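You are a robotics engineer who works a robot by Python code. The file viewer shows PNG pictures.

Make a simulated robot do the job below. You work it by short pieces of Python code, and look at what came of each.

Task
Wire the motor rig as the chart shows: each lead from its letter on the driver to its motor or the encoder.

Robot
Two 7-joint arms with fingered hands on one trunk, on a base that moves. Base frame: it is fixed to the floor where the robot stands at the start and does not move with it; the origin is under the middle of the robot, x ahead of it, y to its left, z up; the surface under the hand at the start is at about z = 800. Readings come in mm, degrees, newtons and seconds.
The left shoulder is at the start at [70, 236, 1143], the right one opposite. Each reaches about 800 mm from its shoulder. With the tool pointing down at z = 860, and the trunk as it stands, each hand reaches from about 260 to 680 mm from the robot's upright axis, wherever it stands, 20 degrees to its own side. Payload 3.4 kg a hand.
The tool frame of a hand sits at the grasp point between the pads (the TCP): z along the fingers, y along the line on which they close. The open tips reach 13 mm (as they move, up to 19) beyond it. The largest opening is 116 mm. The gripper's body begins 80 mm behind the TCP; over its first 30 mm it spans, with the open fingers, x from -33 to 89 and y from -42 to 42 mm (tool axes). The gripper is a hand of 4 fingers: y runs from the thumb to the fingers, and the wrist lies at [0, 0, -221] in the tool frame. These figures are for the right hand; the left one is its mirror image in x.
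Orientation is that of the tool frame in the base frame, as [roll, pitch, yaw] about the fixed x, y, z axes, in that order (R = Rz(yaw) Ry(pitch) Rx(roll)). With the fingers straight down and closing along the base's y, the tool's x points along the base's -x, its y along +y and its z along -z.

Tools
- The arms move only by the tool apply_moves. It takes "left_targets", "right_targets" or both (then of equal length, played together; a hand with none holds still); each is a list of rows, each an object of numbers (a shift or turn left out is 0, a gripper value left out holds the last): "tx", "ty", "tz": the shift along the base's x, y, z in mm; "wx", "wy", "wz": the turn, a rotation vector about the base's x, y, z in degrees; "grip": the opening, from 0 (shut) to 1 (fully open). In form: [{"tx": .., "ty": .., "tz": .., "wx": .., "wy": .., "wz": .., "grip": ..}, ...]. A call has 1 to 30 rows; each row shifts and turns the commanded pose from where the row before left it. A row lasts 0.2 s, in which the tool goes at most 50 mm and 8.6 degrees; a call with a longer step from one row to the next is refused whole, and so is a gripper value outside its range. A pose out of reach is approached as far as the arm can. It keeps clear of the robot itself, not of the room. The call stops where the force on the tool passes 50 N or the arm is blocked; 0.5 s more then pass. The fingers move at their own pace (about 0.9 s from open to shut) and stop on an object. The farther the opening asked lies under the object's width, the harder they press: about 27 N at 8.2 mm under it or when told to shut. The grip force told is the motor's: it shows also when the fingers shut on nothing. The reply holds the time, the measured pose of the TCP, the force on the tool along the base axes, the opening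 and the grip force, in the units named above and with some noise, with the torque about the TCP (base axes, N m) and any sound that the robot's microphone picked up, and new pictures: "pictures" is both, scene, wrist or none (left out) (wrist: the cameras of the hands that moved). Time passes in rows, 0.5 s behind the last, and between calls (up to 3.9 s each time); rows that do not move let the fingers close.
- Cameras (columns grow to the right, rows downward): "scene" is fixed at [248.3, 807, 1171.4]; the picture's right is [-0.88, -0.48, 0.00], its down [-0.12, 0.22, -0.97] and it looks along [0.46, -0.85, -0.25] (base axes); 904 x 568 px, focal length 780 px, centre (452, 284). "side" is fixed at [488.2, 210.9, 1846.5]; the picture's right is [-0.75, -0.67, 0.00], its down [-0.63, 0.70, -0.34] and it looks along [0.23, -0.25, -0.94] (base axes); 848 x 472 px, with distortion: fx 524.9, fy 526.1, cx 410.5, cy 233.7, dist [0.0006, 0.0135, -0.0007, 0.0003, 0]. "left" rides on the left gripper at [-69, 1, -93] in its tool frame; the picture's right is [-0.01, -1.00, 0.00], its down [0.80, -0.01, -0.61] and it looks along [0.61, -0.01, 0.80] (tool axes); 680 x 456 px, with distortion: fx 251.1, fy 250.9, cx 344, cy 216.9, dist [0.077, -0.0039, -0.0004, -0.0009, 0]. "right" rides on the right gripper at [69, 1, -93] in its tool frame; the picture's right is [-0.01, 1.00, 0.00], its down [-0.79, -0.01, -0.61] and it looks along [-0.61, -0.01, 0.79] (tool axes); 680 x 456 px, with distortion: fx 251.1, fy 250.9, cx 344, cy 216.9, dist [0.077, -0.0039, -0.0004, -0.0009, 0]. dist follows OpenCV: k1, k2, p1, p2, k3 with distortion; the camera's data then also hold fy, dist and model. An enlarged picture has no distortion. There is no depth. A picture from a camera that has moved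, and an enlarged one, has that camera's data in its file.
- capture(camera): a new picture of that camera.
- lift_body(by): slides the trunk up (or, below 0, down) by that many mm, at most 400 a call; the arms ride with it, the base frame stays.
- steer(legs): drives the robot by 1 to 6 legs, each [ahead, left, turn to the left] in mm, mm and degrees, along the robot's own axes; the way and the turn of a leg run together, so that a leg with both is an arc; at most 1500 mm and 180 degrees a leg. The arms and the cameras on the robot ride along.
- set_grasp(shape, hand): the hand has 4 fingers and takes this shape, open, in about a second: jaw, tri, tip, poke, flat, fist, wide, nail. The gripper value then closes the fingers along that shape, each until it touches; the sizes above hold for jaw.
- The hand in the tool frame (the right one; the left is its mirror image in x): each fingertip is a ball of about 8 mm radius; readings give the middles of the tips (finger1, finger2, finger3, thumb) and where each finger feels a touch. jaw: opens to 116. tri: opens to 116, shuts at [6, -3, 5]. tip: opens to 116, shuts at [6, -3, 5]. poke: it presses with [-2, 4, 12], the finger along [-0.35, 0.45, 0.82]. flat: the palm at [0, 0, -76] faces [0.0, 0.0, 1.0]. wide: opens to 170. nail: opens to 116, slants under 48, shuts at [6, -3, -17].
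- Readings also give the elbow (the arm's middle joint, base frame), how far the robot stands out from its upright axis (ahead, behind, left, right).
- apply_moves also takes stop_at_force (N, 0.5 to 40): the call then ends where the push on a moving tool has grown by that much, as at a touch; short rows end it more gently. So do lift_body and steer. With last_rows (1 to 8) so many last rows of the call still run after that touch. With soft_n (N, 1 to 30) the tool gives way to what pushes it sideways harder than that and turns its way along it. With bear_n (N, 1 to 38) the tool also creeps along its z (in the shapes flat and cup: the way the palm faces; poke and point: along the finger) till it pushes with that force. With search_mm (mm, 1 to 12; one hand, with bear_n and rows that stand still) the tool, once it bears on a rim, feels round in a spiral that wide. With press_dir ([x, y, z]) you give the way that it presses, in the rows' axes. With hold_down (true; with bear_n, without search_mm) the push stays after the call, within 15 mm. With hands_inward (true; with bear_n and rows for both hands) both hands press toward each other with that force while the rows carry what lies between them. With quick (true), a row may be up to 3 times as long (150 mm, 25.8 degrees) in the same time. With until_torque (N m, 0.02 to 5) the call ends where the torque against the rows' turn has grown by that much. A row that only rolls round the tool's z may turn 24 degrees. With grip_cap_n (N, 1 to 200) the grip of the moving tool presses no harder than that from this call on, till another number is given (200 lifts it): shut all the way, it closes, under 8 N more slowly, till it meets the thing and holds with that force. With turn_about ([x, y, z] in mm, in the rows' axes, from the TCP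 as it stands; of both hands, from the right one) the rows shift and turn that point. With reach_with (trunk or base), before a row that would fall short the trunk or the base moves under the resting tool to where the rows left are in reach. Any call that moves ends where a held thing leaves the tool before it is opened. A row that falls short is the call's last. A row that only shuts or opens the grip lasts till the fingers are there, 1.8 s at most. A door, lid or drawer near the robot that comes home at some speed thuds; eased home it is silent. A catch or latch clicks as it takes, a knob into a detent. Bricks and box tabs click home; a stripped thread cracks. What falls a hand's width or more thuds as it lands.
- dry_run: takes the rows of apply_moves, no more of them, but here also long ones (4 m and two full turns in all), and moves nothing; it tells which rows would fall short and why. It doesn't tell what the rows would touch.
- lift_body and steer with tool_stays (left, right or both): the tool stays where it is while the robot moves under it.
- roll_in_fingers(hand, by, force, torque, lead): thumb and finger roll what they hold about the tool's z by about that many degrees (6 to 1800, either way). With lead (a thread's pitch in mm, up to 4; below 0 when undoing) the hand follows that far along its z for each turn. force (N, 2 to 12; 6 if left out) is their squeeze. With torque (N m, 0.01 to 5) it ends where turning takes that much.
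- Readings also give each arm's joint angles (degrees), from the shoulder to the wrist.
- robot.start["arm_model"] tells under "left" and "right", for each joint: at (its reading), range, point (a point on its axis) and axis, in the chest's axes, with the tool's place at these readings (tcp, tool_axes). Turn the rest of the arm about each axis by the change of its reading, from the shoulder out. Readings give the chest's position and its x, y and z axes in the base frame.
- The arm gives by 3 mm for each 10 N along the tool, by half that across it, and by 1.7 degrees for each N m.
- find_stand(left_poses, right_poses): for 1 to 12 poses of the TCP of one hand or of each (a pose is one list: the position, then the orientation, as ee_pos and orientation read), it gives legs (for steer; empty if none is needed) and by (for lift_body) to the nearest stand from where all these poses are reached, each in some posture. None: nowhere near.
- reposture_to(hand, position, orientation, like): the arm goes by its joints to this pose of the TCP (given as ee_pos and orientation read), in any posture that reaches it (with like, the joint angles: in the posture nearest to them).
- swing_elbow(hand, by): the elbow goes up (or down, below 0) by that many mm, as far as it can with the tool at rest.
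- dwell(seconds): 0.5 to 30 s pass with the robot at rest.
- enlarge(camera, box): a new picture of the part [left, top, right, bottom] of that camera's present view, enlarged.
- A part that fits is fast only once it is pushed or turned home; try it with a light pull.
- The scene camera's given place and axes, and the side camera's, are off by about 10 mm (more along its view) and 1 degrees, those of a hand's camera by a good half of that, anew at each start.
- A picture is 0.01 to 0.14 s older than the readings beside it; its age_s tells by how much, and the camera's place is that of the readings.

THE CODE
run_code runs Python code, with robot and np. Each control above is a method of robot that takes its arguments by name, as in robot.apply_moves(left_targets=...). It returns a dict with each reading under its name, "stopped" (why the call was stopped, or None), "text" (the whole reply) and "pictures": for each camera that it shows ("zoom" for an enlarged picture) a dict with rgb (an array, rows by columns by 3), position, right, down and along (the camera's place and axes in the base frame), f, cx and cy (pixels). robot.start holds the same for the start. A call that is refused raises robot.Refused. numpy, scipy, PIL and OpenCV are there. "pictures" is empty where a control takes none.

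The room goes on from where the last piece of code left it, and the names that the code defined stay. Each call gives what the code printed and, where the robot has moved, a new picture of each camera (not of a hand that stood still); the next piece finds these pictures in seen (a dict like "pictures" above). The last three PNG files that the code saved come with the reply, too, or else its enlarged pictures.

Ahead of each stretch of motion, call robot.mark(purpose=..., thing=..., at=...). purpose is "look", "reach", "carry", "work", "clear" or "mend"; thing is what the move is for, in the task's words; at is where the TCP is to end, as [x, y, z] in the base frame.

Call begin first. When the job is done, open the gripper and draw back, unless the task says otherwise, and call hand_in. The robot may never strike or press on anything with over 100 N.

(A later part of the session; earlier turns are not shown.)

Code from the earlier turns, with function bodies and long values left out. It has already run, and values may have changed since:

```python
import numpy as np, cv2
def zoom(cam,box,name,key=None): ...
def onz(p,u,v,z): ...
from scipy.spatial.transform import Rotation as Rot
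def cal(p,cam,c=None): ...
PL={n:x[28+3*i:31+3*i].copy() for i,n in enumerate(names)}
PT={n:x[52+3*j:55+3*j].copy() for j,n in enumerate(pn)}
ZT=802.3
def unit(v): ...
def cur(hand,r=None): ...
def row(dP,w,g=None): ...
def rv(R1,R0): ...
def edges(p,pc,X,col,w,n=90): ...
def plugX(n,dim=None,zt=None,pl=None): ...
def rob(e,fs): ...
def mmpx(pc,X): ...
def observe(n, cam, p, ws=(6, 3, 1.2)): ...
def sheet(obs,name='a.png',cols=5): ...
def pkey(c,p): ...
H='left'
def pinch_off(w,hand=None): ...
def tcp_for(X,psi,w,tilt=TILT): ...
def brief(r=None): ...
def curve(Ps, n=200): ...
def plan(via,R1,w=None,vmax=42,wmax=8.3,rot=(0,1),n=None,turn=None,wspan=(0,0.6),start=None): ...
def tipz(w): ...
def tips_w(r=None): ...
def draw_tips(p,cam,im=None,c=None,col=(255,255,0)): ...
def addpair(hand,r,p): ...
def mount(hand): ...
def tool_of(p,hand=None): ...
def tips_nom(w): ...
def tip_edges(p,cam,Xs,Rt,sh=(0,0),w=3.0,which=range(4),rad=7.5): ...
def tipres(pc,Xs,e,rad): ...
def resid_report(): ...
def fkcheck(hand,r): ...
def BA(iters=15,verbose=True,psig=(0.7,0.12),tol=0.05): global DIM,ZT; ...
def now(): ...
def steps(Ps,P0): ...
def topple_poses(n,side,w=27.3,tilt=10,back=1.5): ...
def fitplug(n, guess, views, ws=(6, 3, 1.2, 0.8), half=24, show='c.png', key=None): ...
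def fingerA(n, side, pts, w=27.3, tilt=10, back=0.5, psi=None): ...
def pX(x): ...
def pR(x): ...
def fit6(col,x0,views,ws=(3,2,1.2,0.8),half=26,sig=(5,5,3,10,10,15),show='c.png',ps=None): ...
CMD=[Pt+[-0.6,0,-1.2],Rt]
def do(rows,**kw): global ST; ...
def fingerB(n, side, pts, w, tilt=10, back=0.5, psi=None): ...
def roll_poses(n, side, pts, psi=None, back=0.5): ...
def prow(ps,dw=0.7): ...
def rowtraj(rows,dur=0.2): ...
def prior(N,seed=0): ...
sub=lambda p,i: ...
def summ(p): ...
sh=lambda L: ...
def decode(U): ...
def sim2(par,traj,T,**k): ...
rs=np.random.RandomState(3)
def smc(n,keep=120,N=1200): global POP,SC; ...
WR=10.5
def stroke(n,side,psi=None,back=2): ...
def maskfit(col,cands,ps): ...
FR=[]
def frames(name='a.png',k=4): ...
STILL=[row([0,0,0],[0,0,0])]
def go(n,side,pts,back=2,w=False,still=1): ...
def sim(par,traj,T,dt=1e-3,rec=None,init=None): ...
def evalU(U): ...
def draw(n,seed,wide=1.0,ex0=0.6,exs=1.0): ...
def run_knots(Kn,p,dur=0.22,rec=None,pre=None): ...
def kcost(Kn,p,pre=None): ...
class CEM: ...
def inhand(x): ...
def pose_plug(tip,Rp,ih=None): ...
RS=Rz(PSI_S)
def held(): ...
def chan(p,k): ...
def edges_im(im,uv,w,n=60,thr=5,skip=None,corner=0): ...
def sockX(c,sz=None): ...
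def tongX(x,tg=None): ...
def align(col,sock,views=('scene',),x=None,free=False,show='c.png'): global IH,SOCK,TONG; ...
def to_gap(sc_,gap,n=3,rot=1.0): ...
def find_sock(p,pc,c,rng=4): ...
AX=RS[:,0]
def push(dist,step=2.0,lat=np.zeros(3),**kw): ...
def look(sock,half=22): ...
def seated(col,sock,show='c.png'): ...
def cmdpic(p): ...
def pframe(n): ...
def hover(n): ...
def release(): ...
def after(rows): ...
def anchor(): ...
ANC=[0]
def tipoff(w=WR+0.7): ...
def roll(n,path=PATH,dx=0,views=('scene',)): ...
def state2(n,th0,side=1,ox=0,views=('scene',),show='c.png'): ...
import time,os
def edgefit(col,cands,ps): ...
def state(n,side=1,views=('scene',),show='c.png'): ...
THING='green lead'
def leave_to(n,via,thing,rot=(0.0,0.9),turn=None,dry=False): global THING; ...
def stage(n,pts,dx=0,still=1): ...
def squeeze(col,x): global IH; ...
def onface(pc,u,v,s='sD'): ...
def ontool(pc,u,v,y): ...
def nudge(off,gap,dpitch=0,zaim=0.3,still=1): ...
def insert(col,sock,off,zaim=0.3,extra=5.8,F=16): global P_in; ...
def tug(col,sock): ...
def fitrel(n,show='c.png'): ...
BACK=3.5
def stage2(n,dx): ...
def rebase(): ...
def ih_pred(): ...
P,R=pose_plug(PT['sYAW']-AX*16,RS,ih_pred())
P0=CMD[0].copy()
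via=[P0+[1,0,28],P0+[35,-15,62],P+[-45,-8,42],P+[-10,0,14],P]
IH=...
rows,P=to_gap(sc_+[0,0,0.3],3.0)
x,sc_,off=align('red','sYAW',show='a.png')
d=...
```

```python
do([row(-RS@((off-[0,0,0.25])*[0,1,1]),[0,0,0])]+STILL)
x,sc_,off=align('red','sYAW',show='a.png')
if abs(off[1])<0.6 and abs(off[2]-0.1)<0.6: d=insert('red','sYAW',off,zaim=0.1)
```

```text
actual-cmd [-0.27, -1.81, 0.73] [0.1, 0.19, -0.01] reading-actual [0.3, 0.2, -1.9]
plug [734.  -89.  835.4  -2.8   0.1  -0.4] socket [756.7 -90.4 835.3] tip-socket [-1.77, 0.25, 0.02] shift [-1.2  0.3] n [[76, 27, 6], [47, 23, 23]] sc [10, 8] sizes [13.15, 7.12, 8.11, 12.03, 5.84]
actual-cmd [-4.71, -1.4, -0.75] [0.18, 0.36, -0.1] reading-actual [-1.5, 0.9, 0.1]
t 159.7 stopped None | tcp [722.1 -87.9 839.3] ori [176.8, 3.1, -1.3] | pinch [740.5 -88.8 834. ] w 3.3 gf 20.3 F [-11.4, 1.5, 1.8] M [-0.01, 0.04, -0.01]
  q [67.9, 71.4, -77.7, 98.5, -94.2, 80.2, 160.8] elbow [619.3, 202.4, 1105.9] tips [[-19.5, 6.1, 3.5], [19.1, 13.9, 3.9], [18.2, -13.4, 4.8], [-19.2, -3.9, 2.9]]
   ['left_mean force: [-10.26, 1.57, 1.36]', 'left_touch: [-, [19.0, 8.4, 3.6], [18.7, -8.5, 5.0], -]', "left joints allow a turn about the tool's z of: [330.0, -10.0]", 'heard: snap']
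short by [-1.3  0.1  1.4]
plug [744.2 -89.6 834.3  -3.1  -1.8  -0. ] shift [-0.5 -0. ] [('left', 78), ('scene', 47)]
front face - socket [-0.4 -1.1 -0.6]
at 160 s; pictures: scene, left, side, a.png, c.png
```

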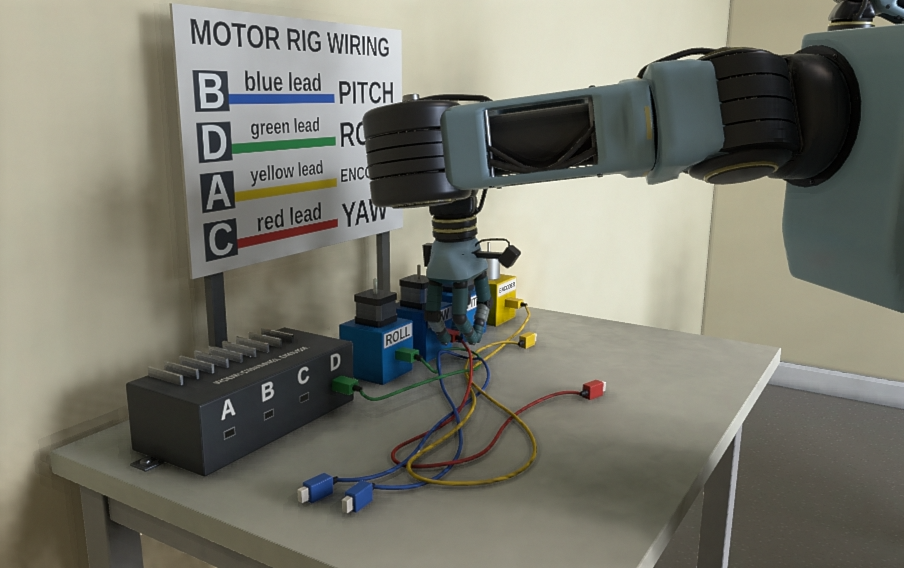

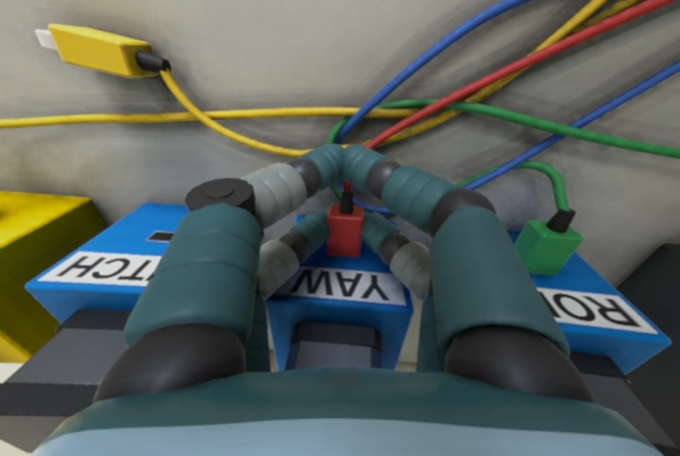

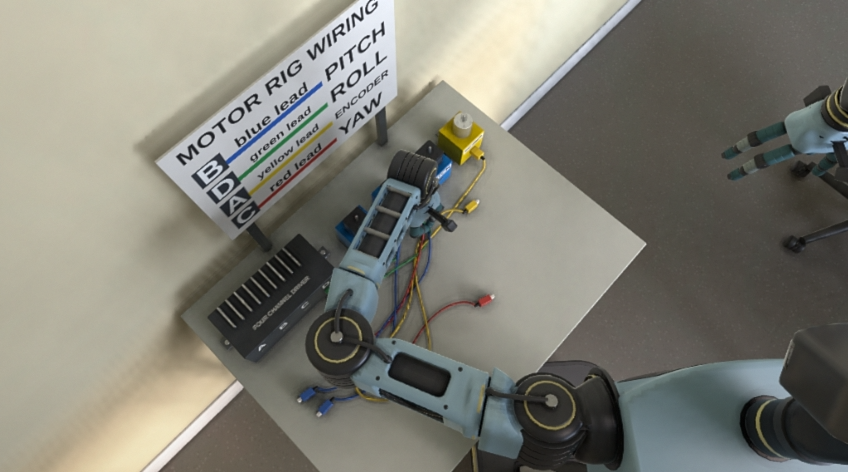

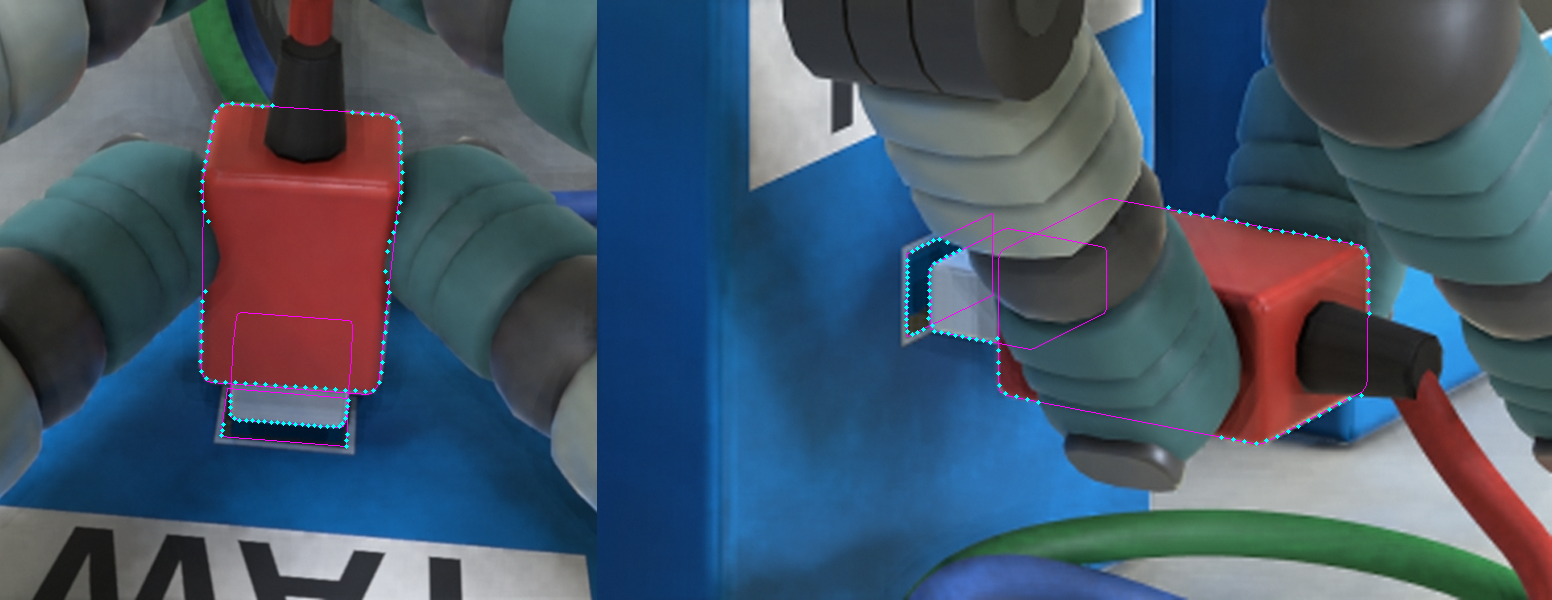

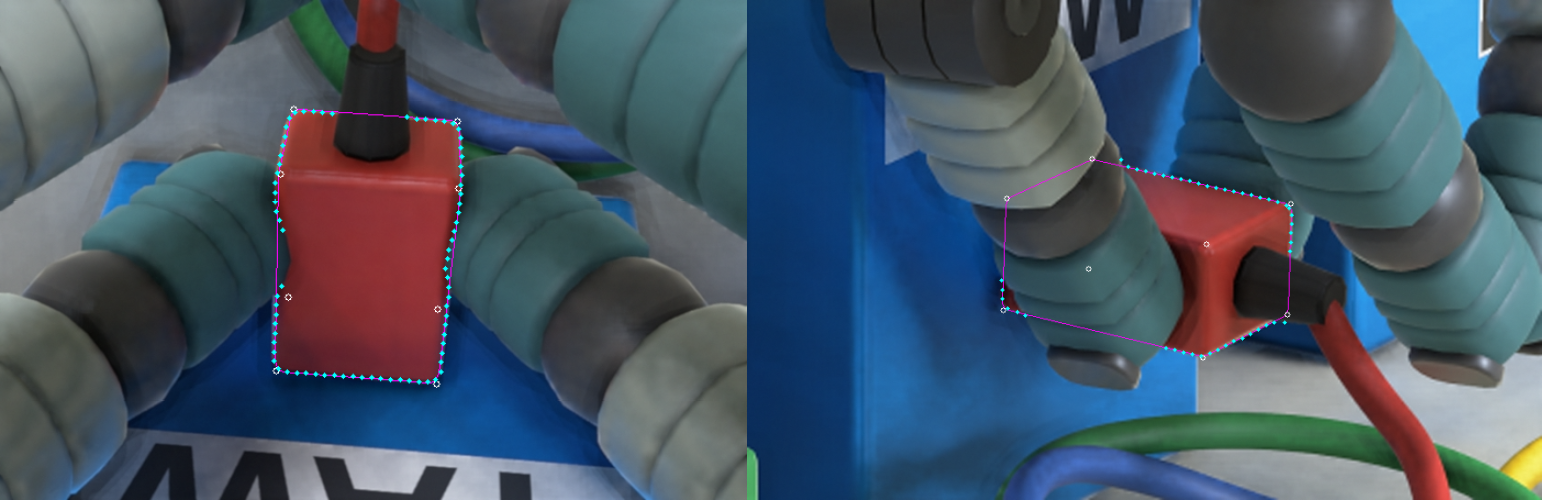

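```python
d=tug('red','sYAW')
fitplug('y2',PL['y2'].copy(),['scene','side'],show=None)
a=zoom('scene',[290,310,620,520],'a.png'); b=zoom('side',[400,150,520,270],'c.png')
```

```text
actual-cmd [0.83, -1.58, -0.34] [0.01, 0.01, 0.08] reading-actual [0.2, 0.1, 1.1]
t 160.7 stopped None | tcp [721.6 -88.5 840.7] ori [176.6, 2.6, -1.2] | pinch [740.  -89.4 835.5] w 3.3 gf 20.0 F [4.8, -0.4, 1.9] M [0.01, -0.06, 0.01]
  q [67.8, 72.1, -77.6, 100.2, -94.8, 80.0, 162.1] elbow [618.8, 207.3, 1106.8] tips [[-19.5, 6.1, 3.5], [19.1, 13.9, 3.9], [18.2, -13.4, 4.8], [-19.2, -3.9, 2.9]]
   ['left_mean force: [3.22, 0.28, 1.83]', 'left_touch: [-, [19.2, 9.1, 3.3], [17.8, -8.9, 4.9], -]', "left joints allow a turn about the tool's z of: [330.0, -10.0]"]
plug [743.5 -89.4 834.6  -3.   -1.4  -0.1] shift [-1.  0.] [('left', 78), ('scene', 37)]
front face - socket [-1.1 -0.9 -0.4]
y2 [ 669.3 -192.6  -99.1] [('scene', 83, 0.11), ('side', 82, 0.11)]
at 161 s; pictures: scene, side, b.png, a.png, c.png
```

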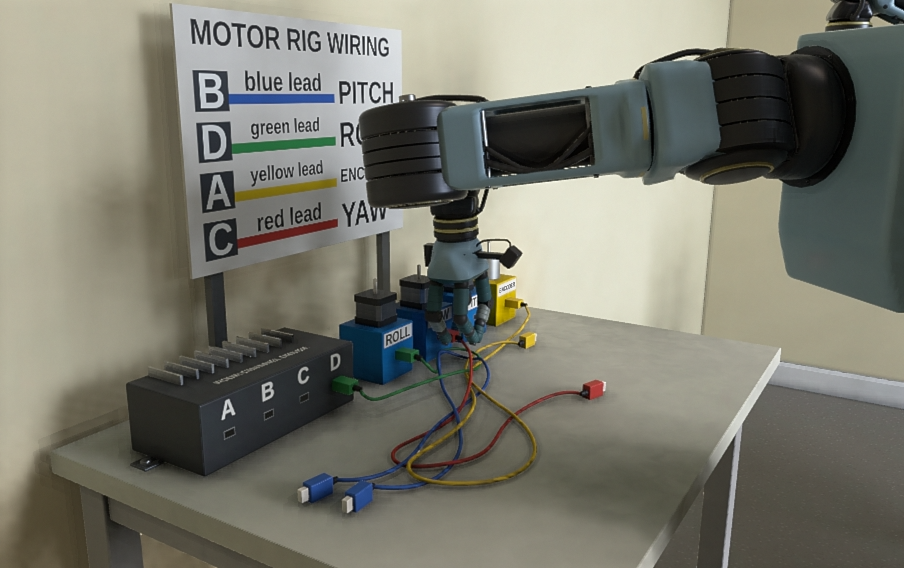

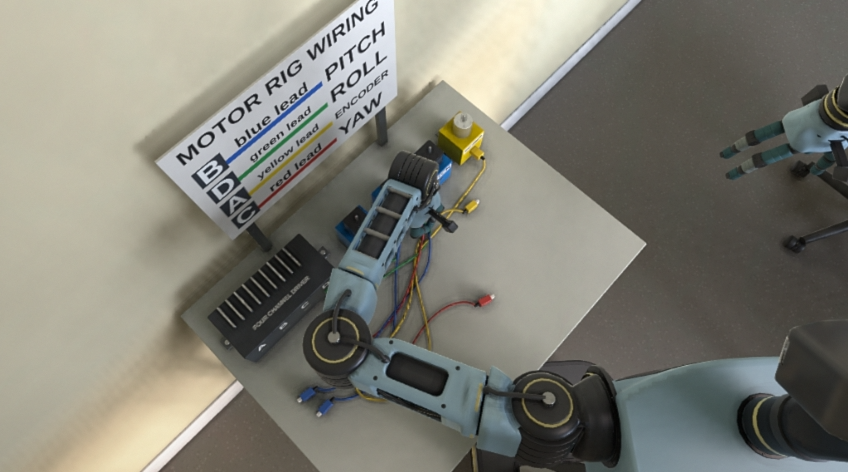

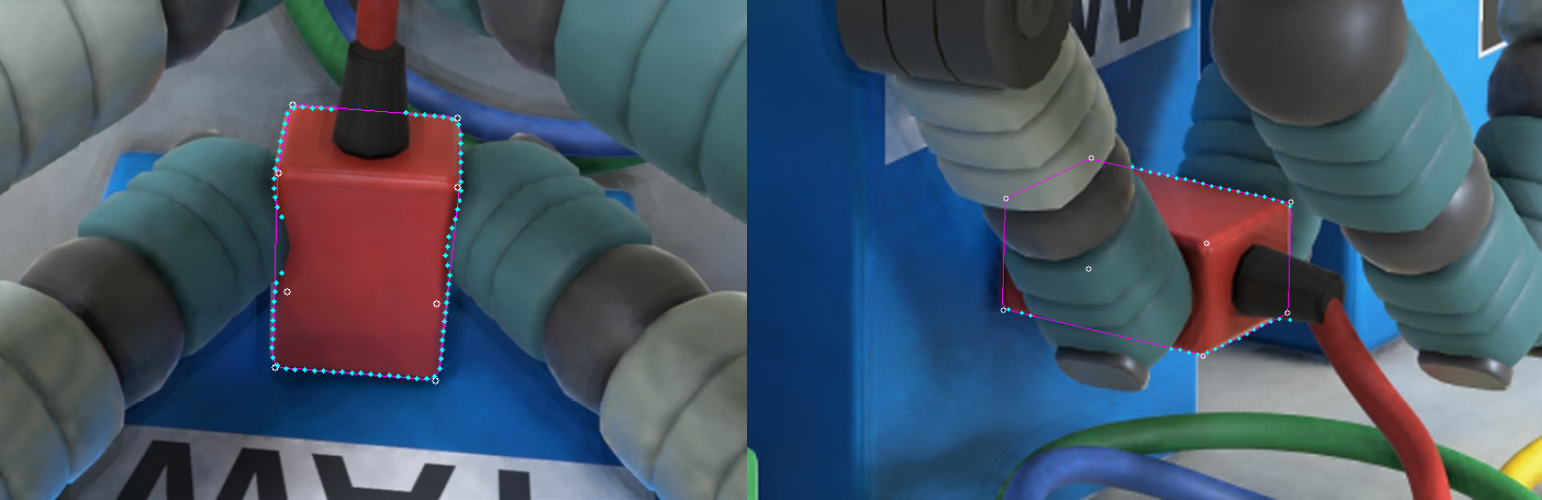

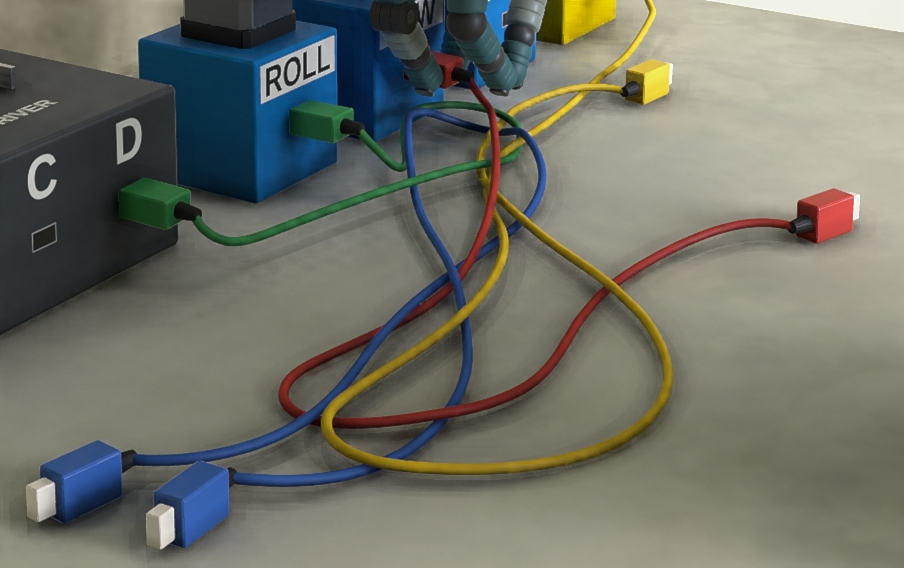

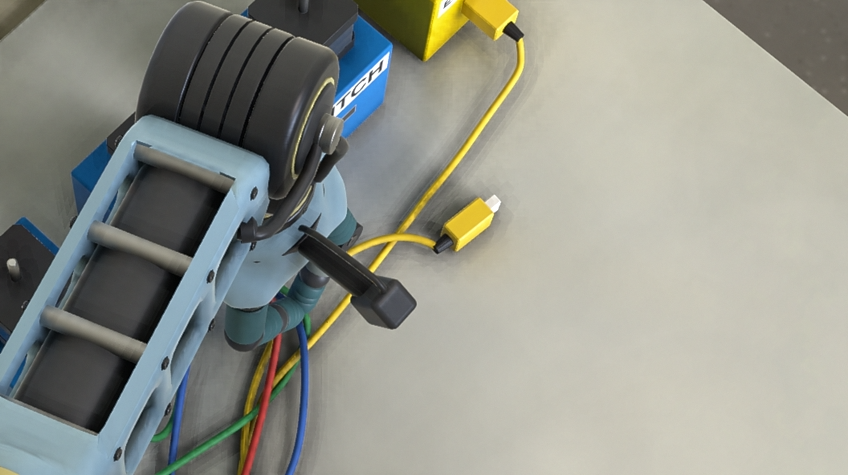

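```python
pc=cal(b,'side'); c,a_,l=pframe('y2')
for uv,z in (((460,158),2.2),((440,181),2.2),((424,200),2.2),((408,220),2.2),((385,252),2.2),((398,237),7),((370,243),8),((425,241),8.5)):
    X=onz(pc,*uv,ZT+z); print(uv,X.round(1),'axial',round((X-c)@a_,1),'lateral',round((X-c)@l,1))
x=fit6('yellow',[*c[:2],ZT+8.8,PL['y2'][2],0,90],['scene','side','left'],sig=(3,3,1,5,8,10))
```

```text
(460, 158) [ 698.  -223.2  803.8] axial 25.6 lateral 33.2
(440, 181) [ 697.6 -205.5  803.8] axial 8.2 lateral 30.0
(424, 200) [ 697.1 -191.2  803.8] axial -5.8 lateral 27.2
(408, 220) [ 696.2 -176.5  803.8] axial -20.2 lateral 24.0
(385, 252) [ 693.7 -154.1  803.8] axial -41.9 lateral 18.0
(398, 237) [ 693.  -163.6  808.6] axial -32.4 lateral 18.8
(370, 243) [ 701.9 -150.8  809.6] axial -46.5 lateral 25.5
(425, 241) [ 680.4 -170.7  810.1] axial -23.4 lateral 7.5
plug [ 668.4 -193.   810.2  -99.7   -0.6   91.3] shift [-0.8 -0.3] [('scene', 56), ('side', 70), ('left', 84)]
at 161 s; pictures: none, as the robot has not moved
```

```python
TLT=10
def hover(n): return roll_poses(n,1,[(-4.0,32,3.6,WR,TLT)],back=BACK)[0][:2]
RA=[(-3.5,27.5,3.6),(-3.5,24.5,3.6),(-3.5,22,3.6),(-0.5,20,7),(2,17.5,9.5),(4,15,11.5),(5.5,13.3,12.5)]
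RB=[(9.7,12.3,12),(13.3,10.5,10.5)]
def rollrows(n,pts,w,dx=0,setw=False,start=None):
    ps=roll_poses(n,1,[(x_+dx+0.39,z_,r_,w,TLT) for x_,z_,r_ in pts],back=BACK); P0,R0=start or CMD; o=[]
    for P,R,w_ in ps: o.append(row(P-P0,rv(R,R0),(w_+0.7)/116 if setw else None)); P0,R0=P,R
    return o
def dryroll(n,rot=None):
    P,R=hover(n); P0,R0=cur(H); r=[row(np.array([0,0,60.]),[0,0,0]),row(P-P0+[0,0,-20],rv(R,R0) if rot is None else rot),row(np.array([0,0,-40.]),[0,0,0])]
    r+=rollrows(n,RA,WR,start=(P,R)); ps=roll_poses(n,1,[(RA[-1][0]+.39,*RA[-1][1:],WR,TLT)],back=BACK)[0]; r+=rollrows(n,RB,14.5,start=ps[:2])
    print(n,robot.dry_run(left_targets=r)['text'][:700])
dryroll('y2'); dryroll('r2')
if leave_to('y2',lambda S,P:[S+[-18,-18,12],(S+P)/2+[-8,-12,32],P+[0,4,18]],'yellow lead'):
    print(anchor()); fitrel('y2'); TO=tipoff(); print(TO)
```

```text
y2 every row is in reach
left fingertips at the last pose, as now bent (base frame): [[672.0, -151.0, 814.0], [660.0, -187.0, 807.0], [687.0, -191.0, 812.0], [682.0, -153.0, 817.0]]
r2 left hand would fall short: row 2, 3, 4, 5, 6, 7, 8, 9, 10, 11, 12 (row 2: joint 4 at its end (1 is at the shoulder); short by 24.0 mm and 11.0 degrees; the last pose is in reach with the trunk moved by 50.0 mm; with reach_with the robot looks for a place from which the rows are in reach)
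left fingertips at the last pose, as now bent (base frame): [[533.0, -13.0, 814.0], [514.0, -45.0, 807.0], [539.0, -55.0, 812.0], [542.0, -16.0, 817.0]]
19 every row is in reach
left fingertips at the last pose, as now bent (base frame): [[658.0, -150.0, 840.0], [645.0, -186.0, 832.0], [673.0, -190.0, 834.0], [668.0, -152.0, 841.0]]
actual-cmd [-1.23, -0.31, -0.26] [-0.07, 0.03, -0.01] reading-actual [1.2, 0.1, -1.1]
actual-cmd [0.34, 0.73, -0.28] [0.13, 0.2, -0.02] reading-actual [-0.4, -0.8, 0.1]
t 165.6 stopped None | tcp [ 661.  -169.7  840.9] ori [-176.6, 10.0, -98.7] | pinch [ 659.5 -187.8  833.9] w 12.0 gf 0.1 F [1.0, -0.7, -0.2] M [-0.01, 0.04, -0.02]
  q [77.0, 49.6, -87.3, 98.0, -103.8, 93.7, 85.7] elbow [634.8, 103.5, 1096.6] tips [[-18.4, 14.0, 5.1], [19.1, 12.3, 3.8], [19.1, -14.3, 3.9], [-18.9, -13.6, 4.4]]
   ["left joints allow a turn about the tool's z of: [260.0, -90.0]"]
[ 0.1  0.3 -0.2]
coarse [0. 0.]
y2 [669.0, -192.24, -99.73, 0.16] moved [-0.3, 0.3, -0.6, 0.2] 58 edges, res 0.06
[-0.27, -0.03]
at 166 s; pictures: scene, left, side, c.png
```

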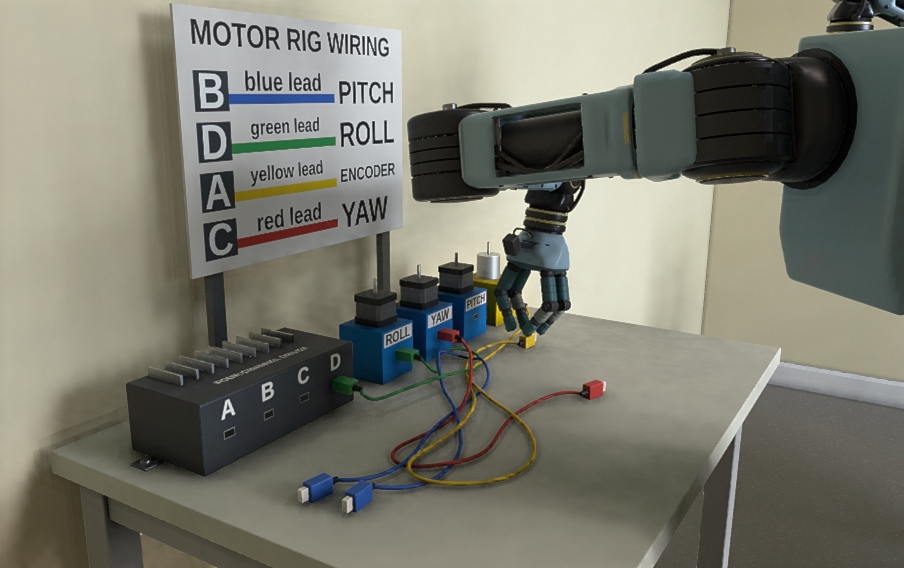

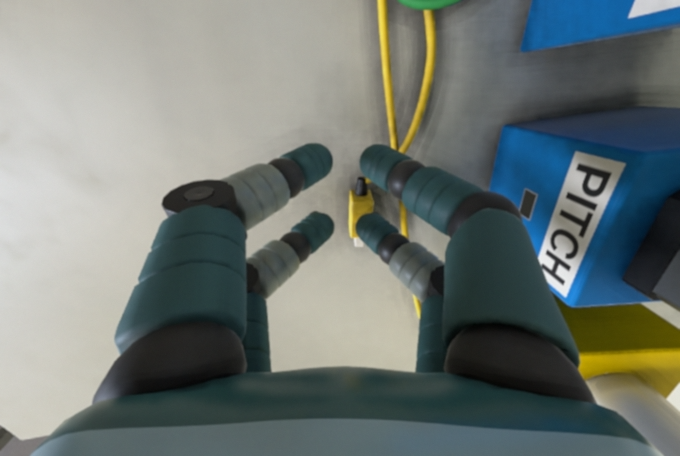

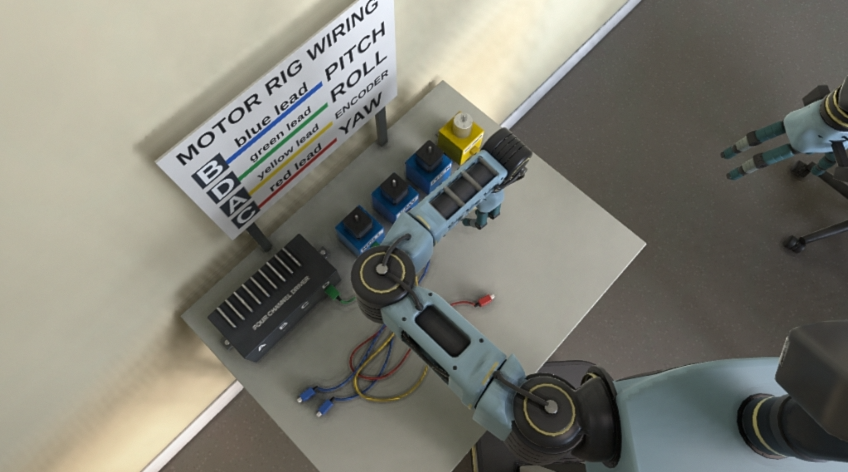

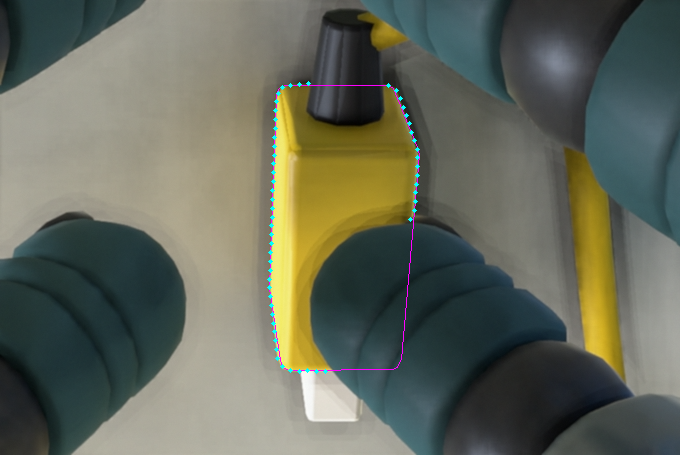

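```python
def rollA(n,dx):
    FR.clear(); robot.mark(purpose='reach',thing=THING,at=roll_poses(n,1,[(13.7,10.5,10.5,14.5,TLT)],back=BACK)[0][0].round().tolist())
    do(rollrows(n,[(x_+(dx if i<3 else dx/2 if i<5 else 0),z_,r_) for i,(x_,z_,r_) in enumerate(RA)],WR)+STILL); return state(n)
def rollB(n):
    do(rollrows(n,RB,14.5,setw=True)+STILL); return state(n)
th,O,A,x=rollA('y2',-1.2-TO[0])
```

```text
actual-cmd [0.64, -0.9, -1.09] [-0.2, 0.36, 0.22] reading-actual [0.9, -0.5, 1.2]
plug [ 670.4 -189.3  811.3 -104.3    0.1   90.3] shift [0.  0.2] [('left', 80), ('scene', 31)]
  theta -0 O [0.9 1. ] A [18.7 11.4] u -17.8 dn -7.1 B [-19.9   8.2] C1 [-11.9   0.9] F lat -1.5 z 4.5 inst -1.5,4.5 touch [None, [-18.5, -1.2]] gf 0.0 tipsy [14.0, 13.2, -25.2, -13.6]
at 168 s; pictures: scene, left, side, c.png
```

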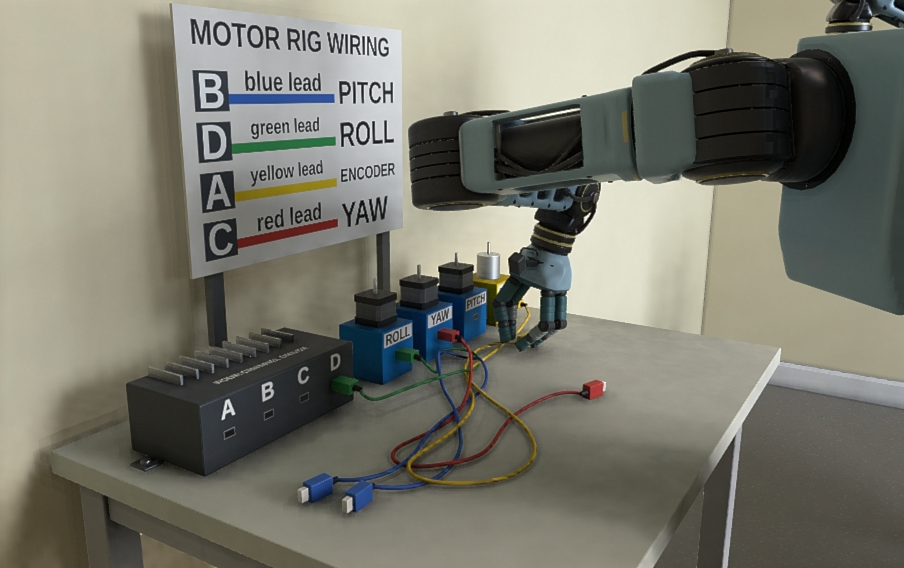

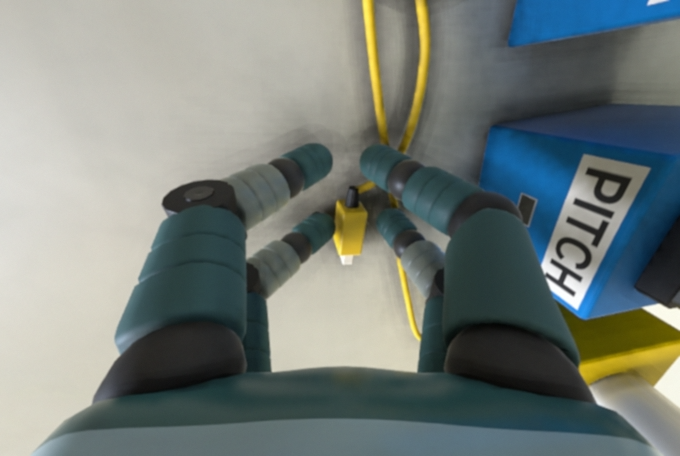

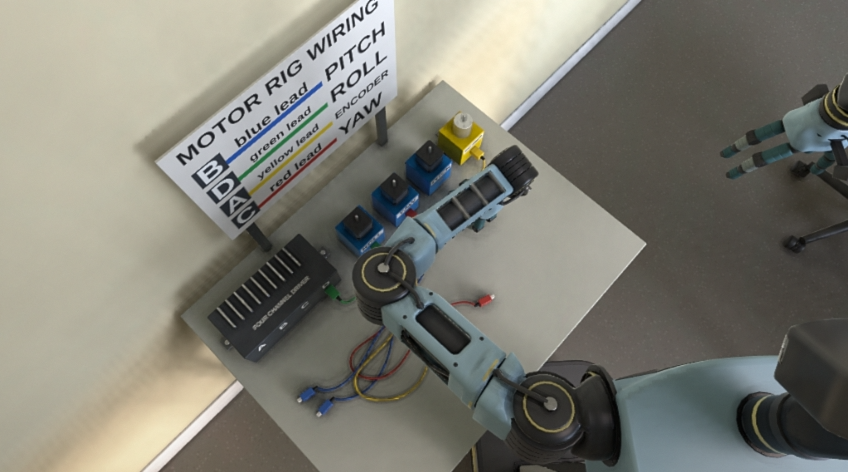

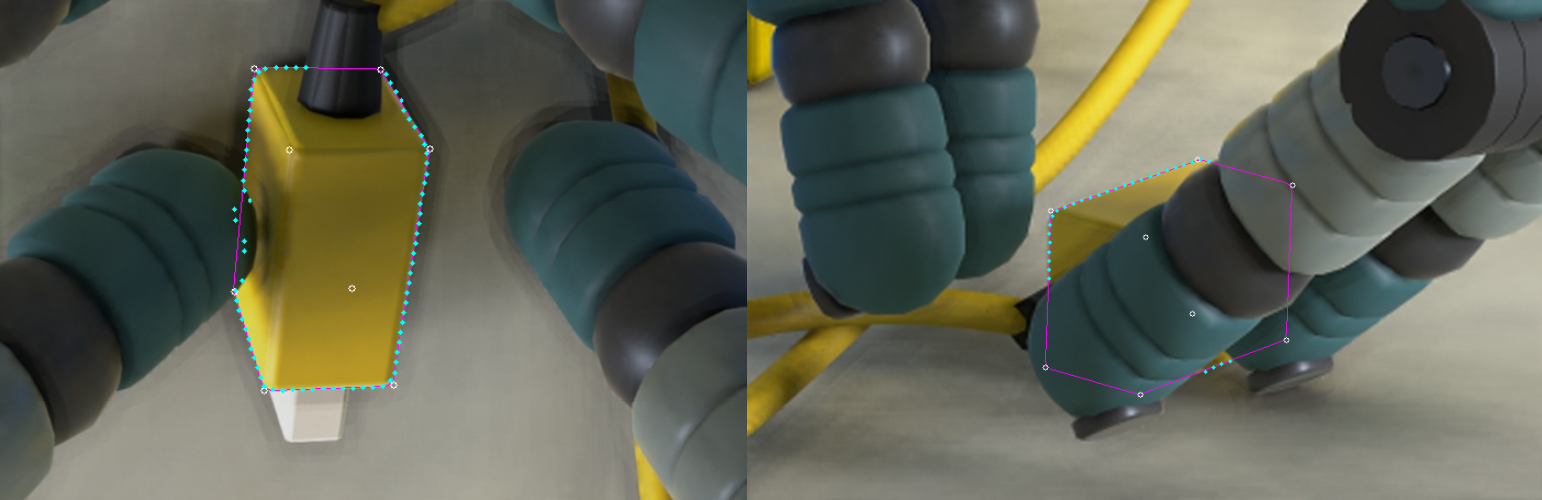

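```python
def draw2(n,seed,wide=1.0):
    p=draw(n,seed,wide,ex0=0.3,exs=0.85); r=np.random.RandomState(seed+7)
    p['T2']=np.exp(r.uniform(np.log(3),np.log(35),n)); p['T1']=r.uniform(3,9,n); p['th0']=r.uniform(10,40,n); p['ca']=r.uniform(0.38,0.55,n)
    p['mu_f']=r.uniform(0.65,1.2,n); p['mu_n']=r.uniform(0.4,0.9,n); p['c11']=np.exp(r.uniform(np.log(0.8),np.log(3.5),n)); p['cc']=r.uniform(0.3,0.8,n); p['c22']=r.uniform(0.08,0.25,n); p['tau']=np.exp(r.uniform(np.log(0.5),np.log(8),n))
    p['ez']=p['ez']+0.3; return p
def kcost2(Kn,p,dur=0.25):
    o=run_knots(Kn,p,dur=dur)[-1]; al=90-o['th']-Kn[:,-1,2][:,None]; off=(o['Az']+o['Bz'])/2-o['z']
    c=np.minimum((abs(al)/22)**1.5,3)+np.minimum(np.maximum(abs(off)-2.5,0)/2,1.5)+np.maximum(o['fmax']-9,0)/15
    sm=(np.diff(Kn,2,axis=1)**2*[1/150,1/150,1/700,1/200]).sum((1,2))/5
    return np.nan_to_num(c,nan=4).mean(1)+sm,al,off,o
K1=np.array([[-2.5,20,26,14.5],[1.5,19.8,25,14.5],[5.5,19.3,23,14.5],[9,18,20,14.5],[11.5,15.5,16,14.5],[13,12.5,11,14.5],[13.5,9.5,6,14.5]])
Kold=np.array([[-4.4,22,3.6,10.5],[-0.9,20,7,10.5],[1.6,17.5,9.5,10.5],[4,15,11.5,10.5],[5.5,13.3,12.5,10.5],[9.7,12.3,12,14.5],[13.3,10.5,10.5,14.5]])
Kg=np.array([[-3.5,22,3.6,10.5],[-0.3,20.3,7,10.5],[2.5,19,10,10.5],[4.6,17.2,10,10.5],[6.5,15.3,10,10.5],[8.3,13.2,12,10.5],[13.8,11.2,11.5,14.5]])
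t0=time.time(); p=draw2(200,1); c,al,off,o=kcost2(np.stack([K1,Kold,Kg]),p); print(time.time()-t0,c)
for k in range(3): print(np.percentile(al[k],[0,10,25,50,75,90,100]).round(),np.percentile(off[k],[10,50,90]).round(1),np.percentile(o['fmax'][k],[10,50,90]).round(1),(abs(al[k])<22).mean())
```

```text
3.9988808631896973 [1.1 1.8 1.8]
[ 3.  7. 11. 15. 20. 43. 86.] [1.9 2.8 5.6] [3.8 5.2 6.6] 0.825
[-24.  -9.  11.  20.  28.  46.  85.] [1.5 3.  7.2] [ 7.2  9.2 11.1] 0.56
[-12.  -5.  11.  20.  30.  50.  90.] [1.8 3.1 7. ] [5.7 7.5 9.4] 0.525
at 168 s; pictures: none, as the robot has not moved
```

```python
class C2:
    def __init__(s,m): s.m=np.array(m,float); s.sd=np.ones_like(s.m)*[1.6,1.3,4,0]; s.sw=1.5; s.it=0
    def step(s,pop=100,n=24):
        z=rs.randn(pop,*s.m.shape); z=0.6*z+0.8*np.cumsum(rs.randn(pop,*s.m.shape),1)/np.sqrt(np.arange(1,len(s.m)+1))[:,None]
        Kn=s.m+z*s.sd; Kn[:,:,3]+=rs.randn(pop,1)*s.sw; Kn[:,:,2]=np.clip(Kn[:,:,2],0,32); Kn[0]=s.m; s.it+=1
        c,al,off,o=kcost2(Kn,draw2(n,s.it+50)); i=np.argsort(c)[:14]; w=np.log(15/np.arange(1,15)); w/=w.sum()
        new=np.tensordot(w,Kn[i],1); s.sd=np.maximum(0.8*s.sd+0.2*np.sqrt(np.tensordot(w,(Kn[i]-s.m)**2,1)),[.3,.25,.8,0])*[1,1,1,0]; s.sw*=0.92; s.m=new
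        return round(float(c[0]),2)
    def report(s,K=None):
        c,al,off,o=kcost2((s.m if K is None else K)[None],draw2(300,999,1.2)); print(c.round(2),(s.m if K is None else K).round(1).tolist(),'\n alpha',np.percentile(al,[0,5,25,50,75,90,95,100]).round(),'off',np.percentile(off,[5,50,95]).round(1),'fmax',np.percentile(o['fmax'],[10,50,90]).round(1),(abs(al)<22).mean())
c2=C2(K1); t0=time.time(); out=[]
while time.time()-t0<100: out.append(c2.step())
print(out); c2.report()
```

```text
[0.87, 0.69, 0.36, 0.37, 0.51, 0.33, 0.26, 0.36, 0.32, 0.38, 0.33, 0.3, 0.46]
[0.4] [[-1.9, 19.1, 20.6, 11.2], [1.7, 18.2, 17.9, 11.2], [5.5, 17.3, 15.6, 11.2], [8.5, 15.6, 12.1, 11.2], [10.2, 12.8, 9.6, 11.2], [11.6, 9.3, 5.7, 11.2], [11.8, 5.2, 2.4, 11.2]] 
 alpha [ 1.  2.  5.  7. 12. 16. 20. 45.] off [1.  2.1 3.1] fmax [ 6.9  8.6 10.4] 0.9666666666666667
at 168 s; pictures: none, as the robot has not moved
```

```python
t0=time.time(); out=[]
while time.time()-t0<110: out.append(c2.step())
print(out); c2.report()
Kb=c2.m.copy(); p=draw2(200,5)
for q,t in zip(run_knots(Kb[None],p,dur=0.25,rec=[0.25*k for k in range(1,9)]),range(9)): print(t,{k:np.percentile(q[k],[10,50,90]).round(1).tolist() for k in ('th','x','Ax','Az','Bx','Bz','Fx','Fz','nail','fB')})
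# sensitivity to placing errors
for ex in (-3,-1.5,0,1.5,3):
    r=[]
    for ez in (-2,-1,0,1,2,3):
        r.append((ex,ez))
    pp={k:np.tile(v[:60],6) for k,v in p.items()}; pp['ex']=np.full(360,ex+0.3); pp['ez']=np.repeat([e[1]+0.5 for e in r],60)
    c,al,off,o=kcost2(Kb[None],pp); print(ex,((abs(al)<22)&(abs(off)<4.5)).reshape(6,60).mean(1).round(2))
```

```text
[0.5, 0.28, 0.35, 0.3, 0.42, 0.65, 0.37, 0.43, 0.49, 0.35, 0.34, 0.32, 0.34, 0.29, 0.33]
[0.4] [[-1.9, 19.1, 20.9, 11.2], [2.1, 18.2, 18.7, 11.2], [5.9, 17.4, 16.8, 11.2], [8.8, 15.4, 13.2, 11.2], [10.2, 12.8, 9.0, 11.2], [11.1, 9.2, 5.6, 11.2], [12.1, 5.4, 3.6, 11.2]] 
 alpha [ 1.  2.  5.  7. 12. 16. 19. 48.] off [0.9 2.  3.1] fmax [ 7.   8.6 10.4] 0.9633333333333334
0 {'th': [2.2, 3.4, 6.2], 'x': [0.3, 0.5, 0.9], 'Ax': [-1.9, -0.5, 0.9], 'Az': [21.2, 21.8, 22.4], 'Bx': [-28.1, -26.9, -25.8], 'Bz': [10.8, 11.5, 12.0], 'Fx': [-0.2, 0.1, 0.4], 'Fz': [3.8, 4.8, 6.1], 'nail': [0.0, 0.0, 0.0], 'fB': [0.0, 0.0, 0.0]}
1 {'th': [15.0, 19.5, 24.0], 'x': [2.4, 3.1, 3.9], 'Ax': [2.4, 4.5, 6.4], 'Az': [20.9, 21.5, 22.2], 'Bx': [-24.4, -23.3, -22.1], 'Bz': [11.3, 12.0, 12.7], 'Fx': [0.3, 0.6, 0.8], 'Fz': [3.0, 4.3, 5.6], 'nail': [0.0, 0.0, 0.0], 'fB': [0.0, 0.0, 0.0]}
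2 {'th': [28.1, 32.5, 37.3], 'x': [4.6, 5.4, 6.2], 'Ax': [6.6, 8.6, 10.3], 'Az': [19.7, 20.5, 21.2], 'Bx': [-20.8, -19.7, -18.6], 'Bz': [11.2, 12.0, 12.6], 'Fx': [0.4, 0.9, 1.3], 'Fz': [2.8, 3.9, 5.3], 'nail': [0.0, 0.0, 0.0], 'fB': [0.0, 0.0, 0.0]}
3 {'th': [39.2, 44.1, 49.9], 'x': [6.4, 7.3, 8.2], 'Ax': [10.3, 11.9, 13.5], 'Az': [17.7, 18.6, 19.3], 'Bx': [-18.2, -17.2, -16.1], 'Bz': [10.9, 11.8, 12.5], 'Fx': [0.7, 1.3, 1.9], 'Fz': [3.0, 4.3, 5.7], 'nail': [0.0, 0.0, 0.0], 'fB': [0.0, 0.0, 0.0]}
4 {'th': [49.3, 56.4, 64.5], 'x': [6.4, 8.3, 9.6], 'Ax': [12.5, 14.1, 15.8], 'Az': [14.7, 15.8, 16.9], 'Bx': [-17.1, -16.1, -15.0], 'Bz': [10.1, 11.1, 12.1], 'Fx': [1.1, 1.8, 2.8], 'Fz': [2.6, 4.6, 6.5], 'nail': [0.0, 0.0, 0.0], 'fB': [0.0, 0.0, 0.6]}
5 {'th': [64.0, 73.6, 80.8], 'x': [5.7, 7.5, 9.4], 'Ax': [13.4, 15.1, 16.8], 'Az': [11.2, 11.9, 13.2], 'Bx': [-16.8, -15.6, -14.4], 'Bz': [8.8, 9.3, 10.1], 'Fx': [0.7, 1.4, 2.7], 'Fz': [3.4, 4.9, 6.4], 'nail': [0.0, 0.0, 0.0], 'fB': [0.0, 0.4, 1.1]}
6 {'th': [72.0, 81.5, 87.6], 'x': [5.8, 7.3, 8.8], 'Ax': [14.1, 15.6, 17.0], 'Az': [9.0, 9.5, 10.0], 'Bx': [-16.1, -15.0, -13.8], 'Bz': [7.9, 8.4, 8.8], 'Fx': [-0.2, 0.4, 1.5], 'Fz': [6.9, 8.7, 10.1], 'nail': [0.0, 0.0, 0.0], 'fB': [0.2, 0.6, 1.3]}
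7 {'th': [72.4, 81.3, 86.8], 'x': [4.6, 6.0, 7.6], 'Ax': [11.1, 12.7, 14.3], 'Az': [9.1, 9.6, 10.1], 'Bx': [-15.6, -14.4, -13.2], 'Bz': [8.0, 8.5, 8.9], 'Fx': [-1.4, -0.8, 0.1], 'Fz': [6.0, 7.5, 8.8], 'nail': [0.0, 0.0, 0.0], 'fB': [6.0, 6.7, 7.3]}
-3 [1.  1.  1.  1.  0.9 0.8]
-1.5 [1.  1.  1.  1.  0.9 0.8]
0 [1.  1.  1.  1.  0.9 0.8]
1.5 [1.  1.  0.9 0.9 0.8 0.6]
3 [0.9 0.9 0.7 0.3 0.2 0. ]
at 168 s; pictures: none, as the robot has not moved
```

```python
WR=11.2; TLT=10
RP=[(-2.9,22.5,21),(-2.9,19.1,21),(1.1,18.2,18.7),(5,17.4,16.8),(8,15.4,13.2),(10,12.8,9.5),(11.3,9.0,6.3)]
def hover(n): return roll_poses(n,1,[(-2.5,29.5,21,WR,TLT)],back=BACK)[0][:2]
def dryroll(n,rot=None):
    P,R=hover(n); P0,R0=cur(H); r=[row(np.array([0,0,60.]),[0,0,0]),row(P-P0+[0,0,-20],rv(R,R0) if rot is None else rot),row(np.array([0,0,-40.]),[0,0,0])]
    r+=rollrows(n,RP,WR,start=(P,R)); print(n,robot.dry_run(left_targets=r)['text'][:700])
PL['y2']=np.array([670.2,-189.6,-103.5]); dryroll('y2')
ps=roll_poses('y2',1,[(9,19,13,16,TLT),(8,28,16,16,TLT),(2,31,19,WR,TLT),(-2.5,29.5,21,WR,TLT)],back=BACK)
robot.mark(purpose='mend',thing=THING,at=ps[-1][0].round().tolist())
do(prow(ps)+STILL*2); print(anchor()); fitrel('y2'); TO=tipoff(WR+.7); print(TO)
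```

```text
y2 every row is in reach
left fingertips at the last pose, as now bent (base frame): [[668.0, -147.0, 815.0], [661.0, -183.0, 809.0], [692.0, -190.0, 809.0], [695.0, -153.0, 817.0]]
actual-cmd [-0.33, -1.23, 1.12] [-0.15, -0.06, 0.22] reading-actual [-0.1, 0.3, -0.5]
[-0.4 -1.1  0.9]
coarse [0. 0.]
y2 [669.87, -190.04, -103.16, -0.15] moved [-0.3, -0.4, 0.3, -0.2] 64 edges, res 0.03
[-0.61, -0.03]
at 170 s; pictures: scene, left, side, c.png
```

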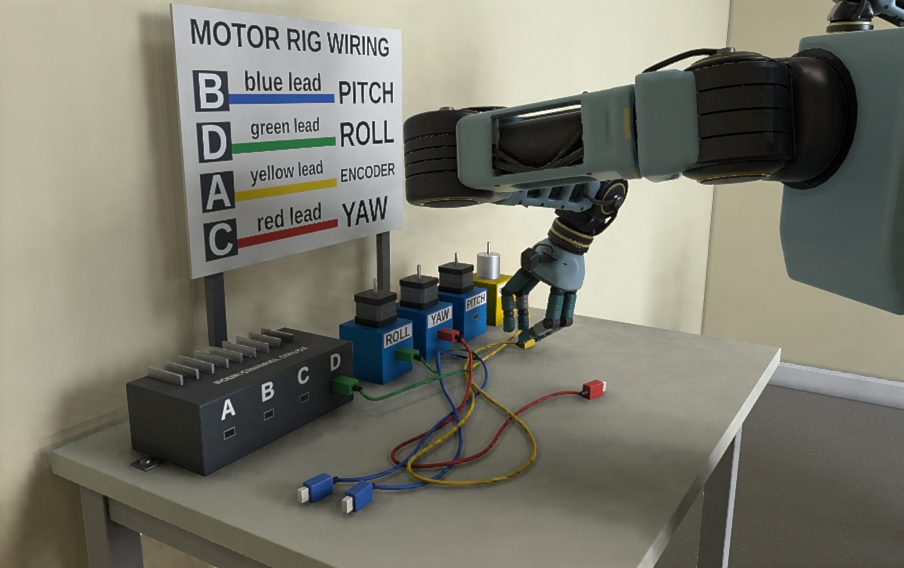

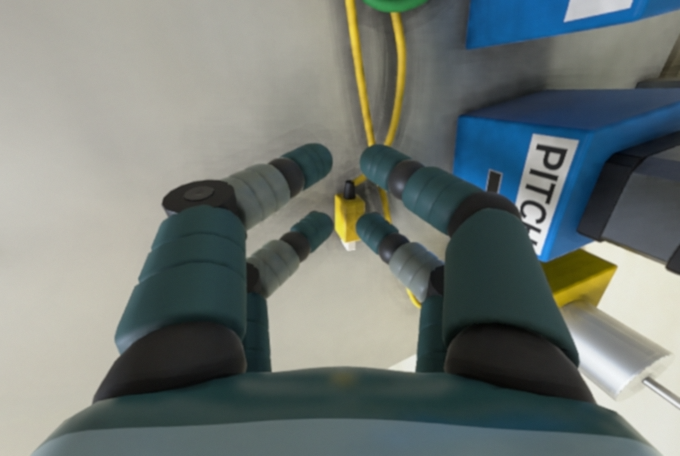

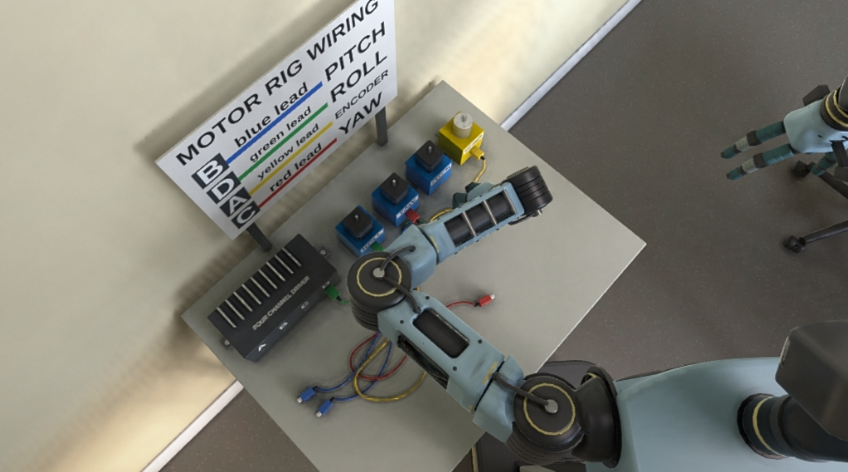

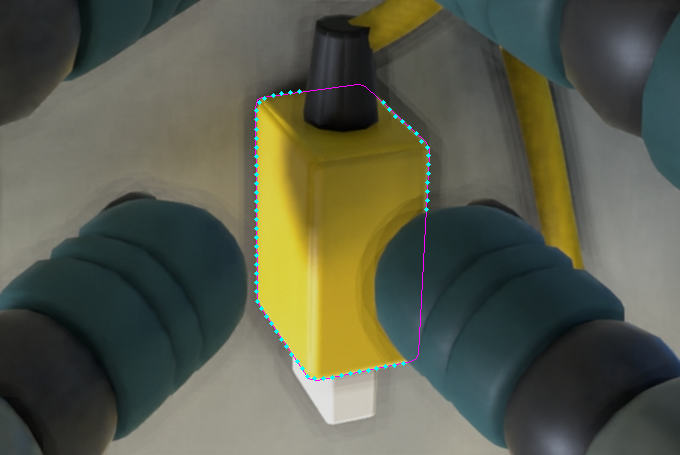

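```python
FR.clear(); robot.mark(purpose='reach',thing=THING,at=roll_poses('y2',1,[(11.7,9,6.3,WR,TLT)],back=BACK)[0][0].round().tolist())
do(rollrows('y2',[(-2.9,25.5,21)]+RP[:3],WR,dx=0.3)+STILL); th,O,A,x=state('y2'); print(x)
```

```text
actual-cmd [-1.18, 0.11, 2.88] [-0.37, -0.34, -0.03] reading-actual [0.9, 0.2, -0.3]
plug [ 670.3 -190.7  810.9 -103.2   -0.1   86.4] shift [-0.  -0.1] [('left', 62), ('scene', 26)]
  theta 4 O [-0.   0.1] A [-1.  21.7] u 2.4 dn 4.0 B [-26.4  12.4] C1 [-12.8   0.9] F lat -1.1 z 7.1 inst -1.1,7.1 touch [[-1.5, 16.9], None] gf 0.1 tipsy [15.0, 14.4, -12.6, -13.6]
[ 670.3 -190.7  810.9 -103.2   -0.1   86.4]
at 171 s; pictures: scene, left, side, c.png
```

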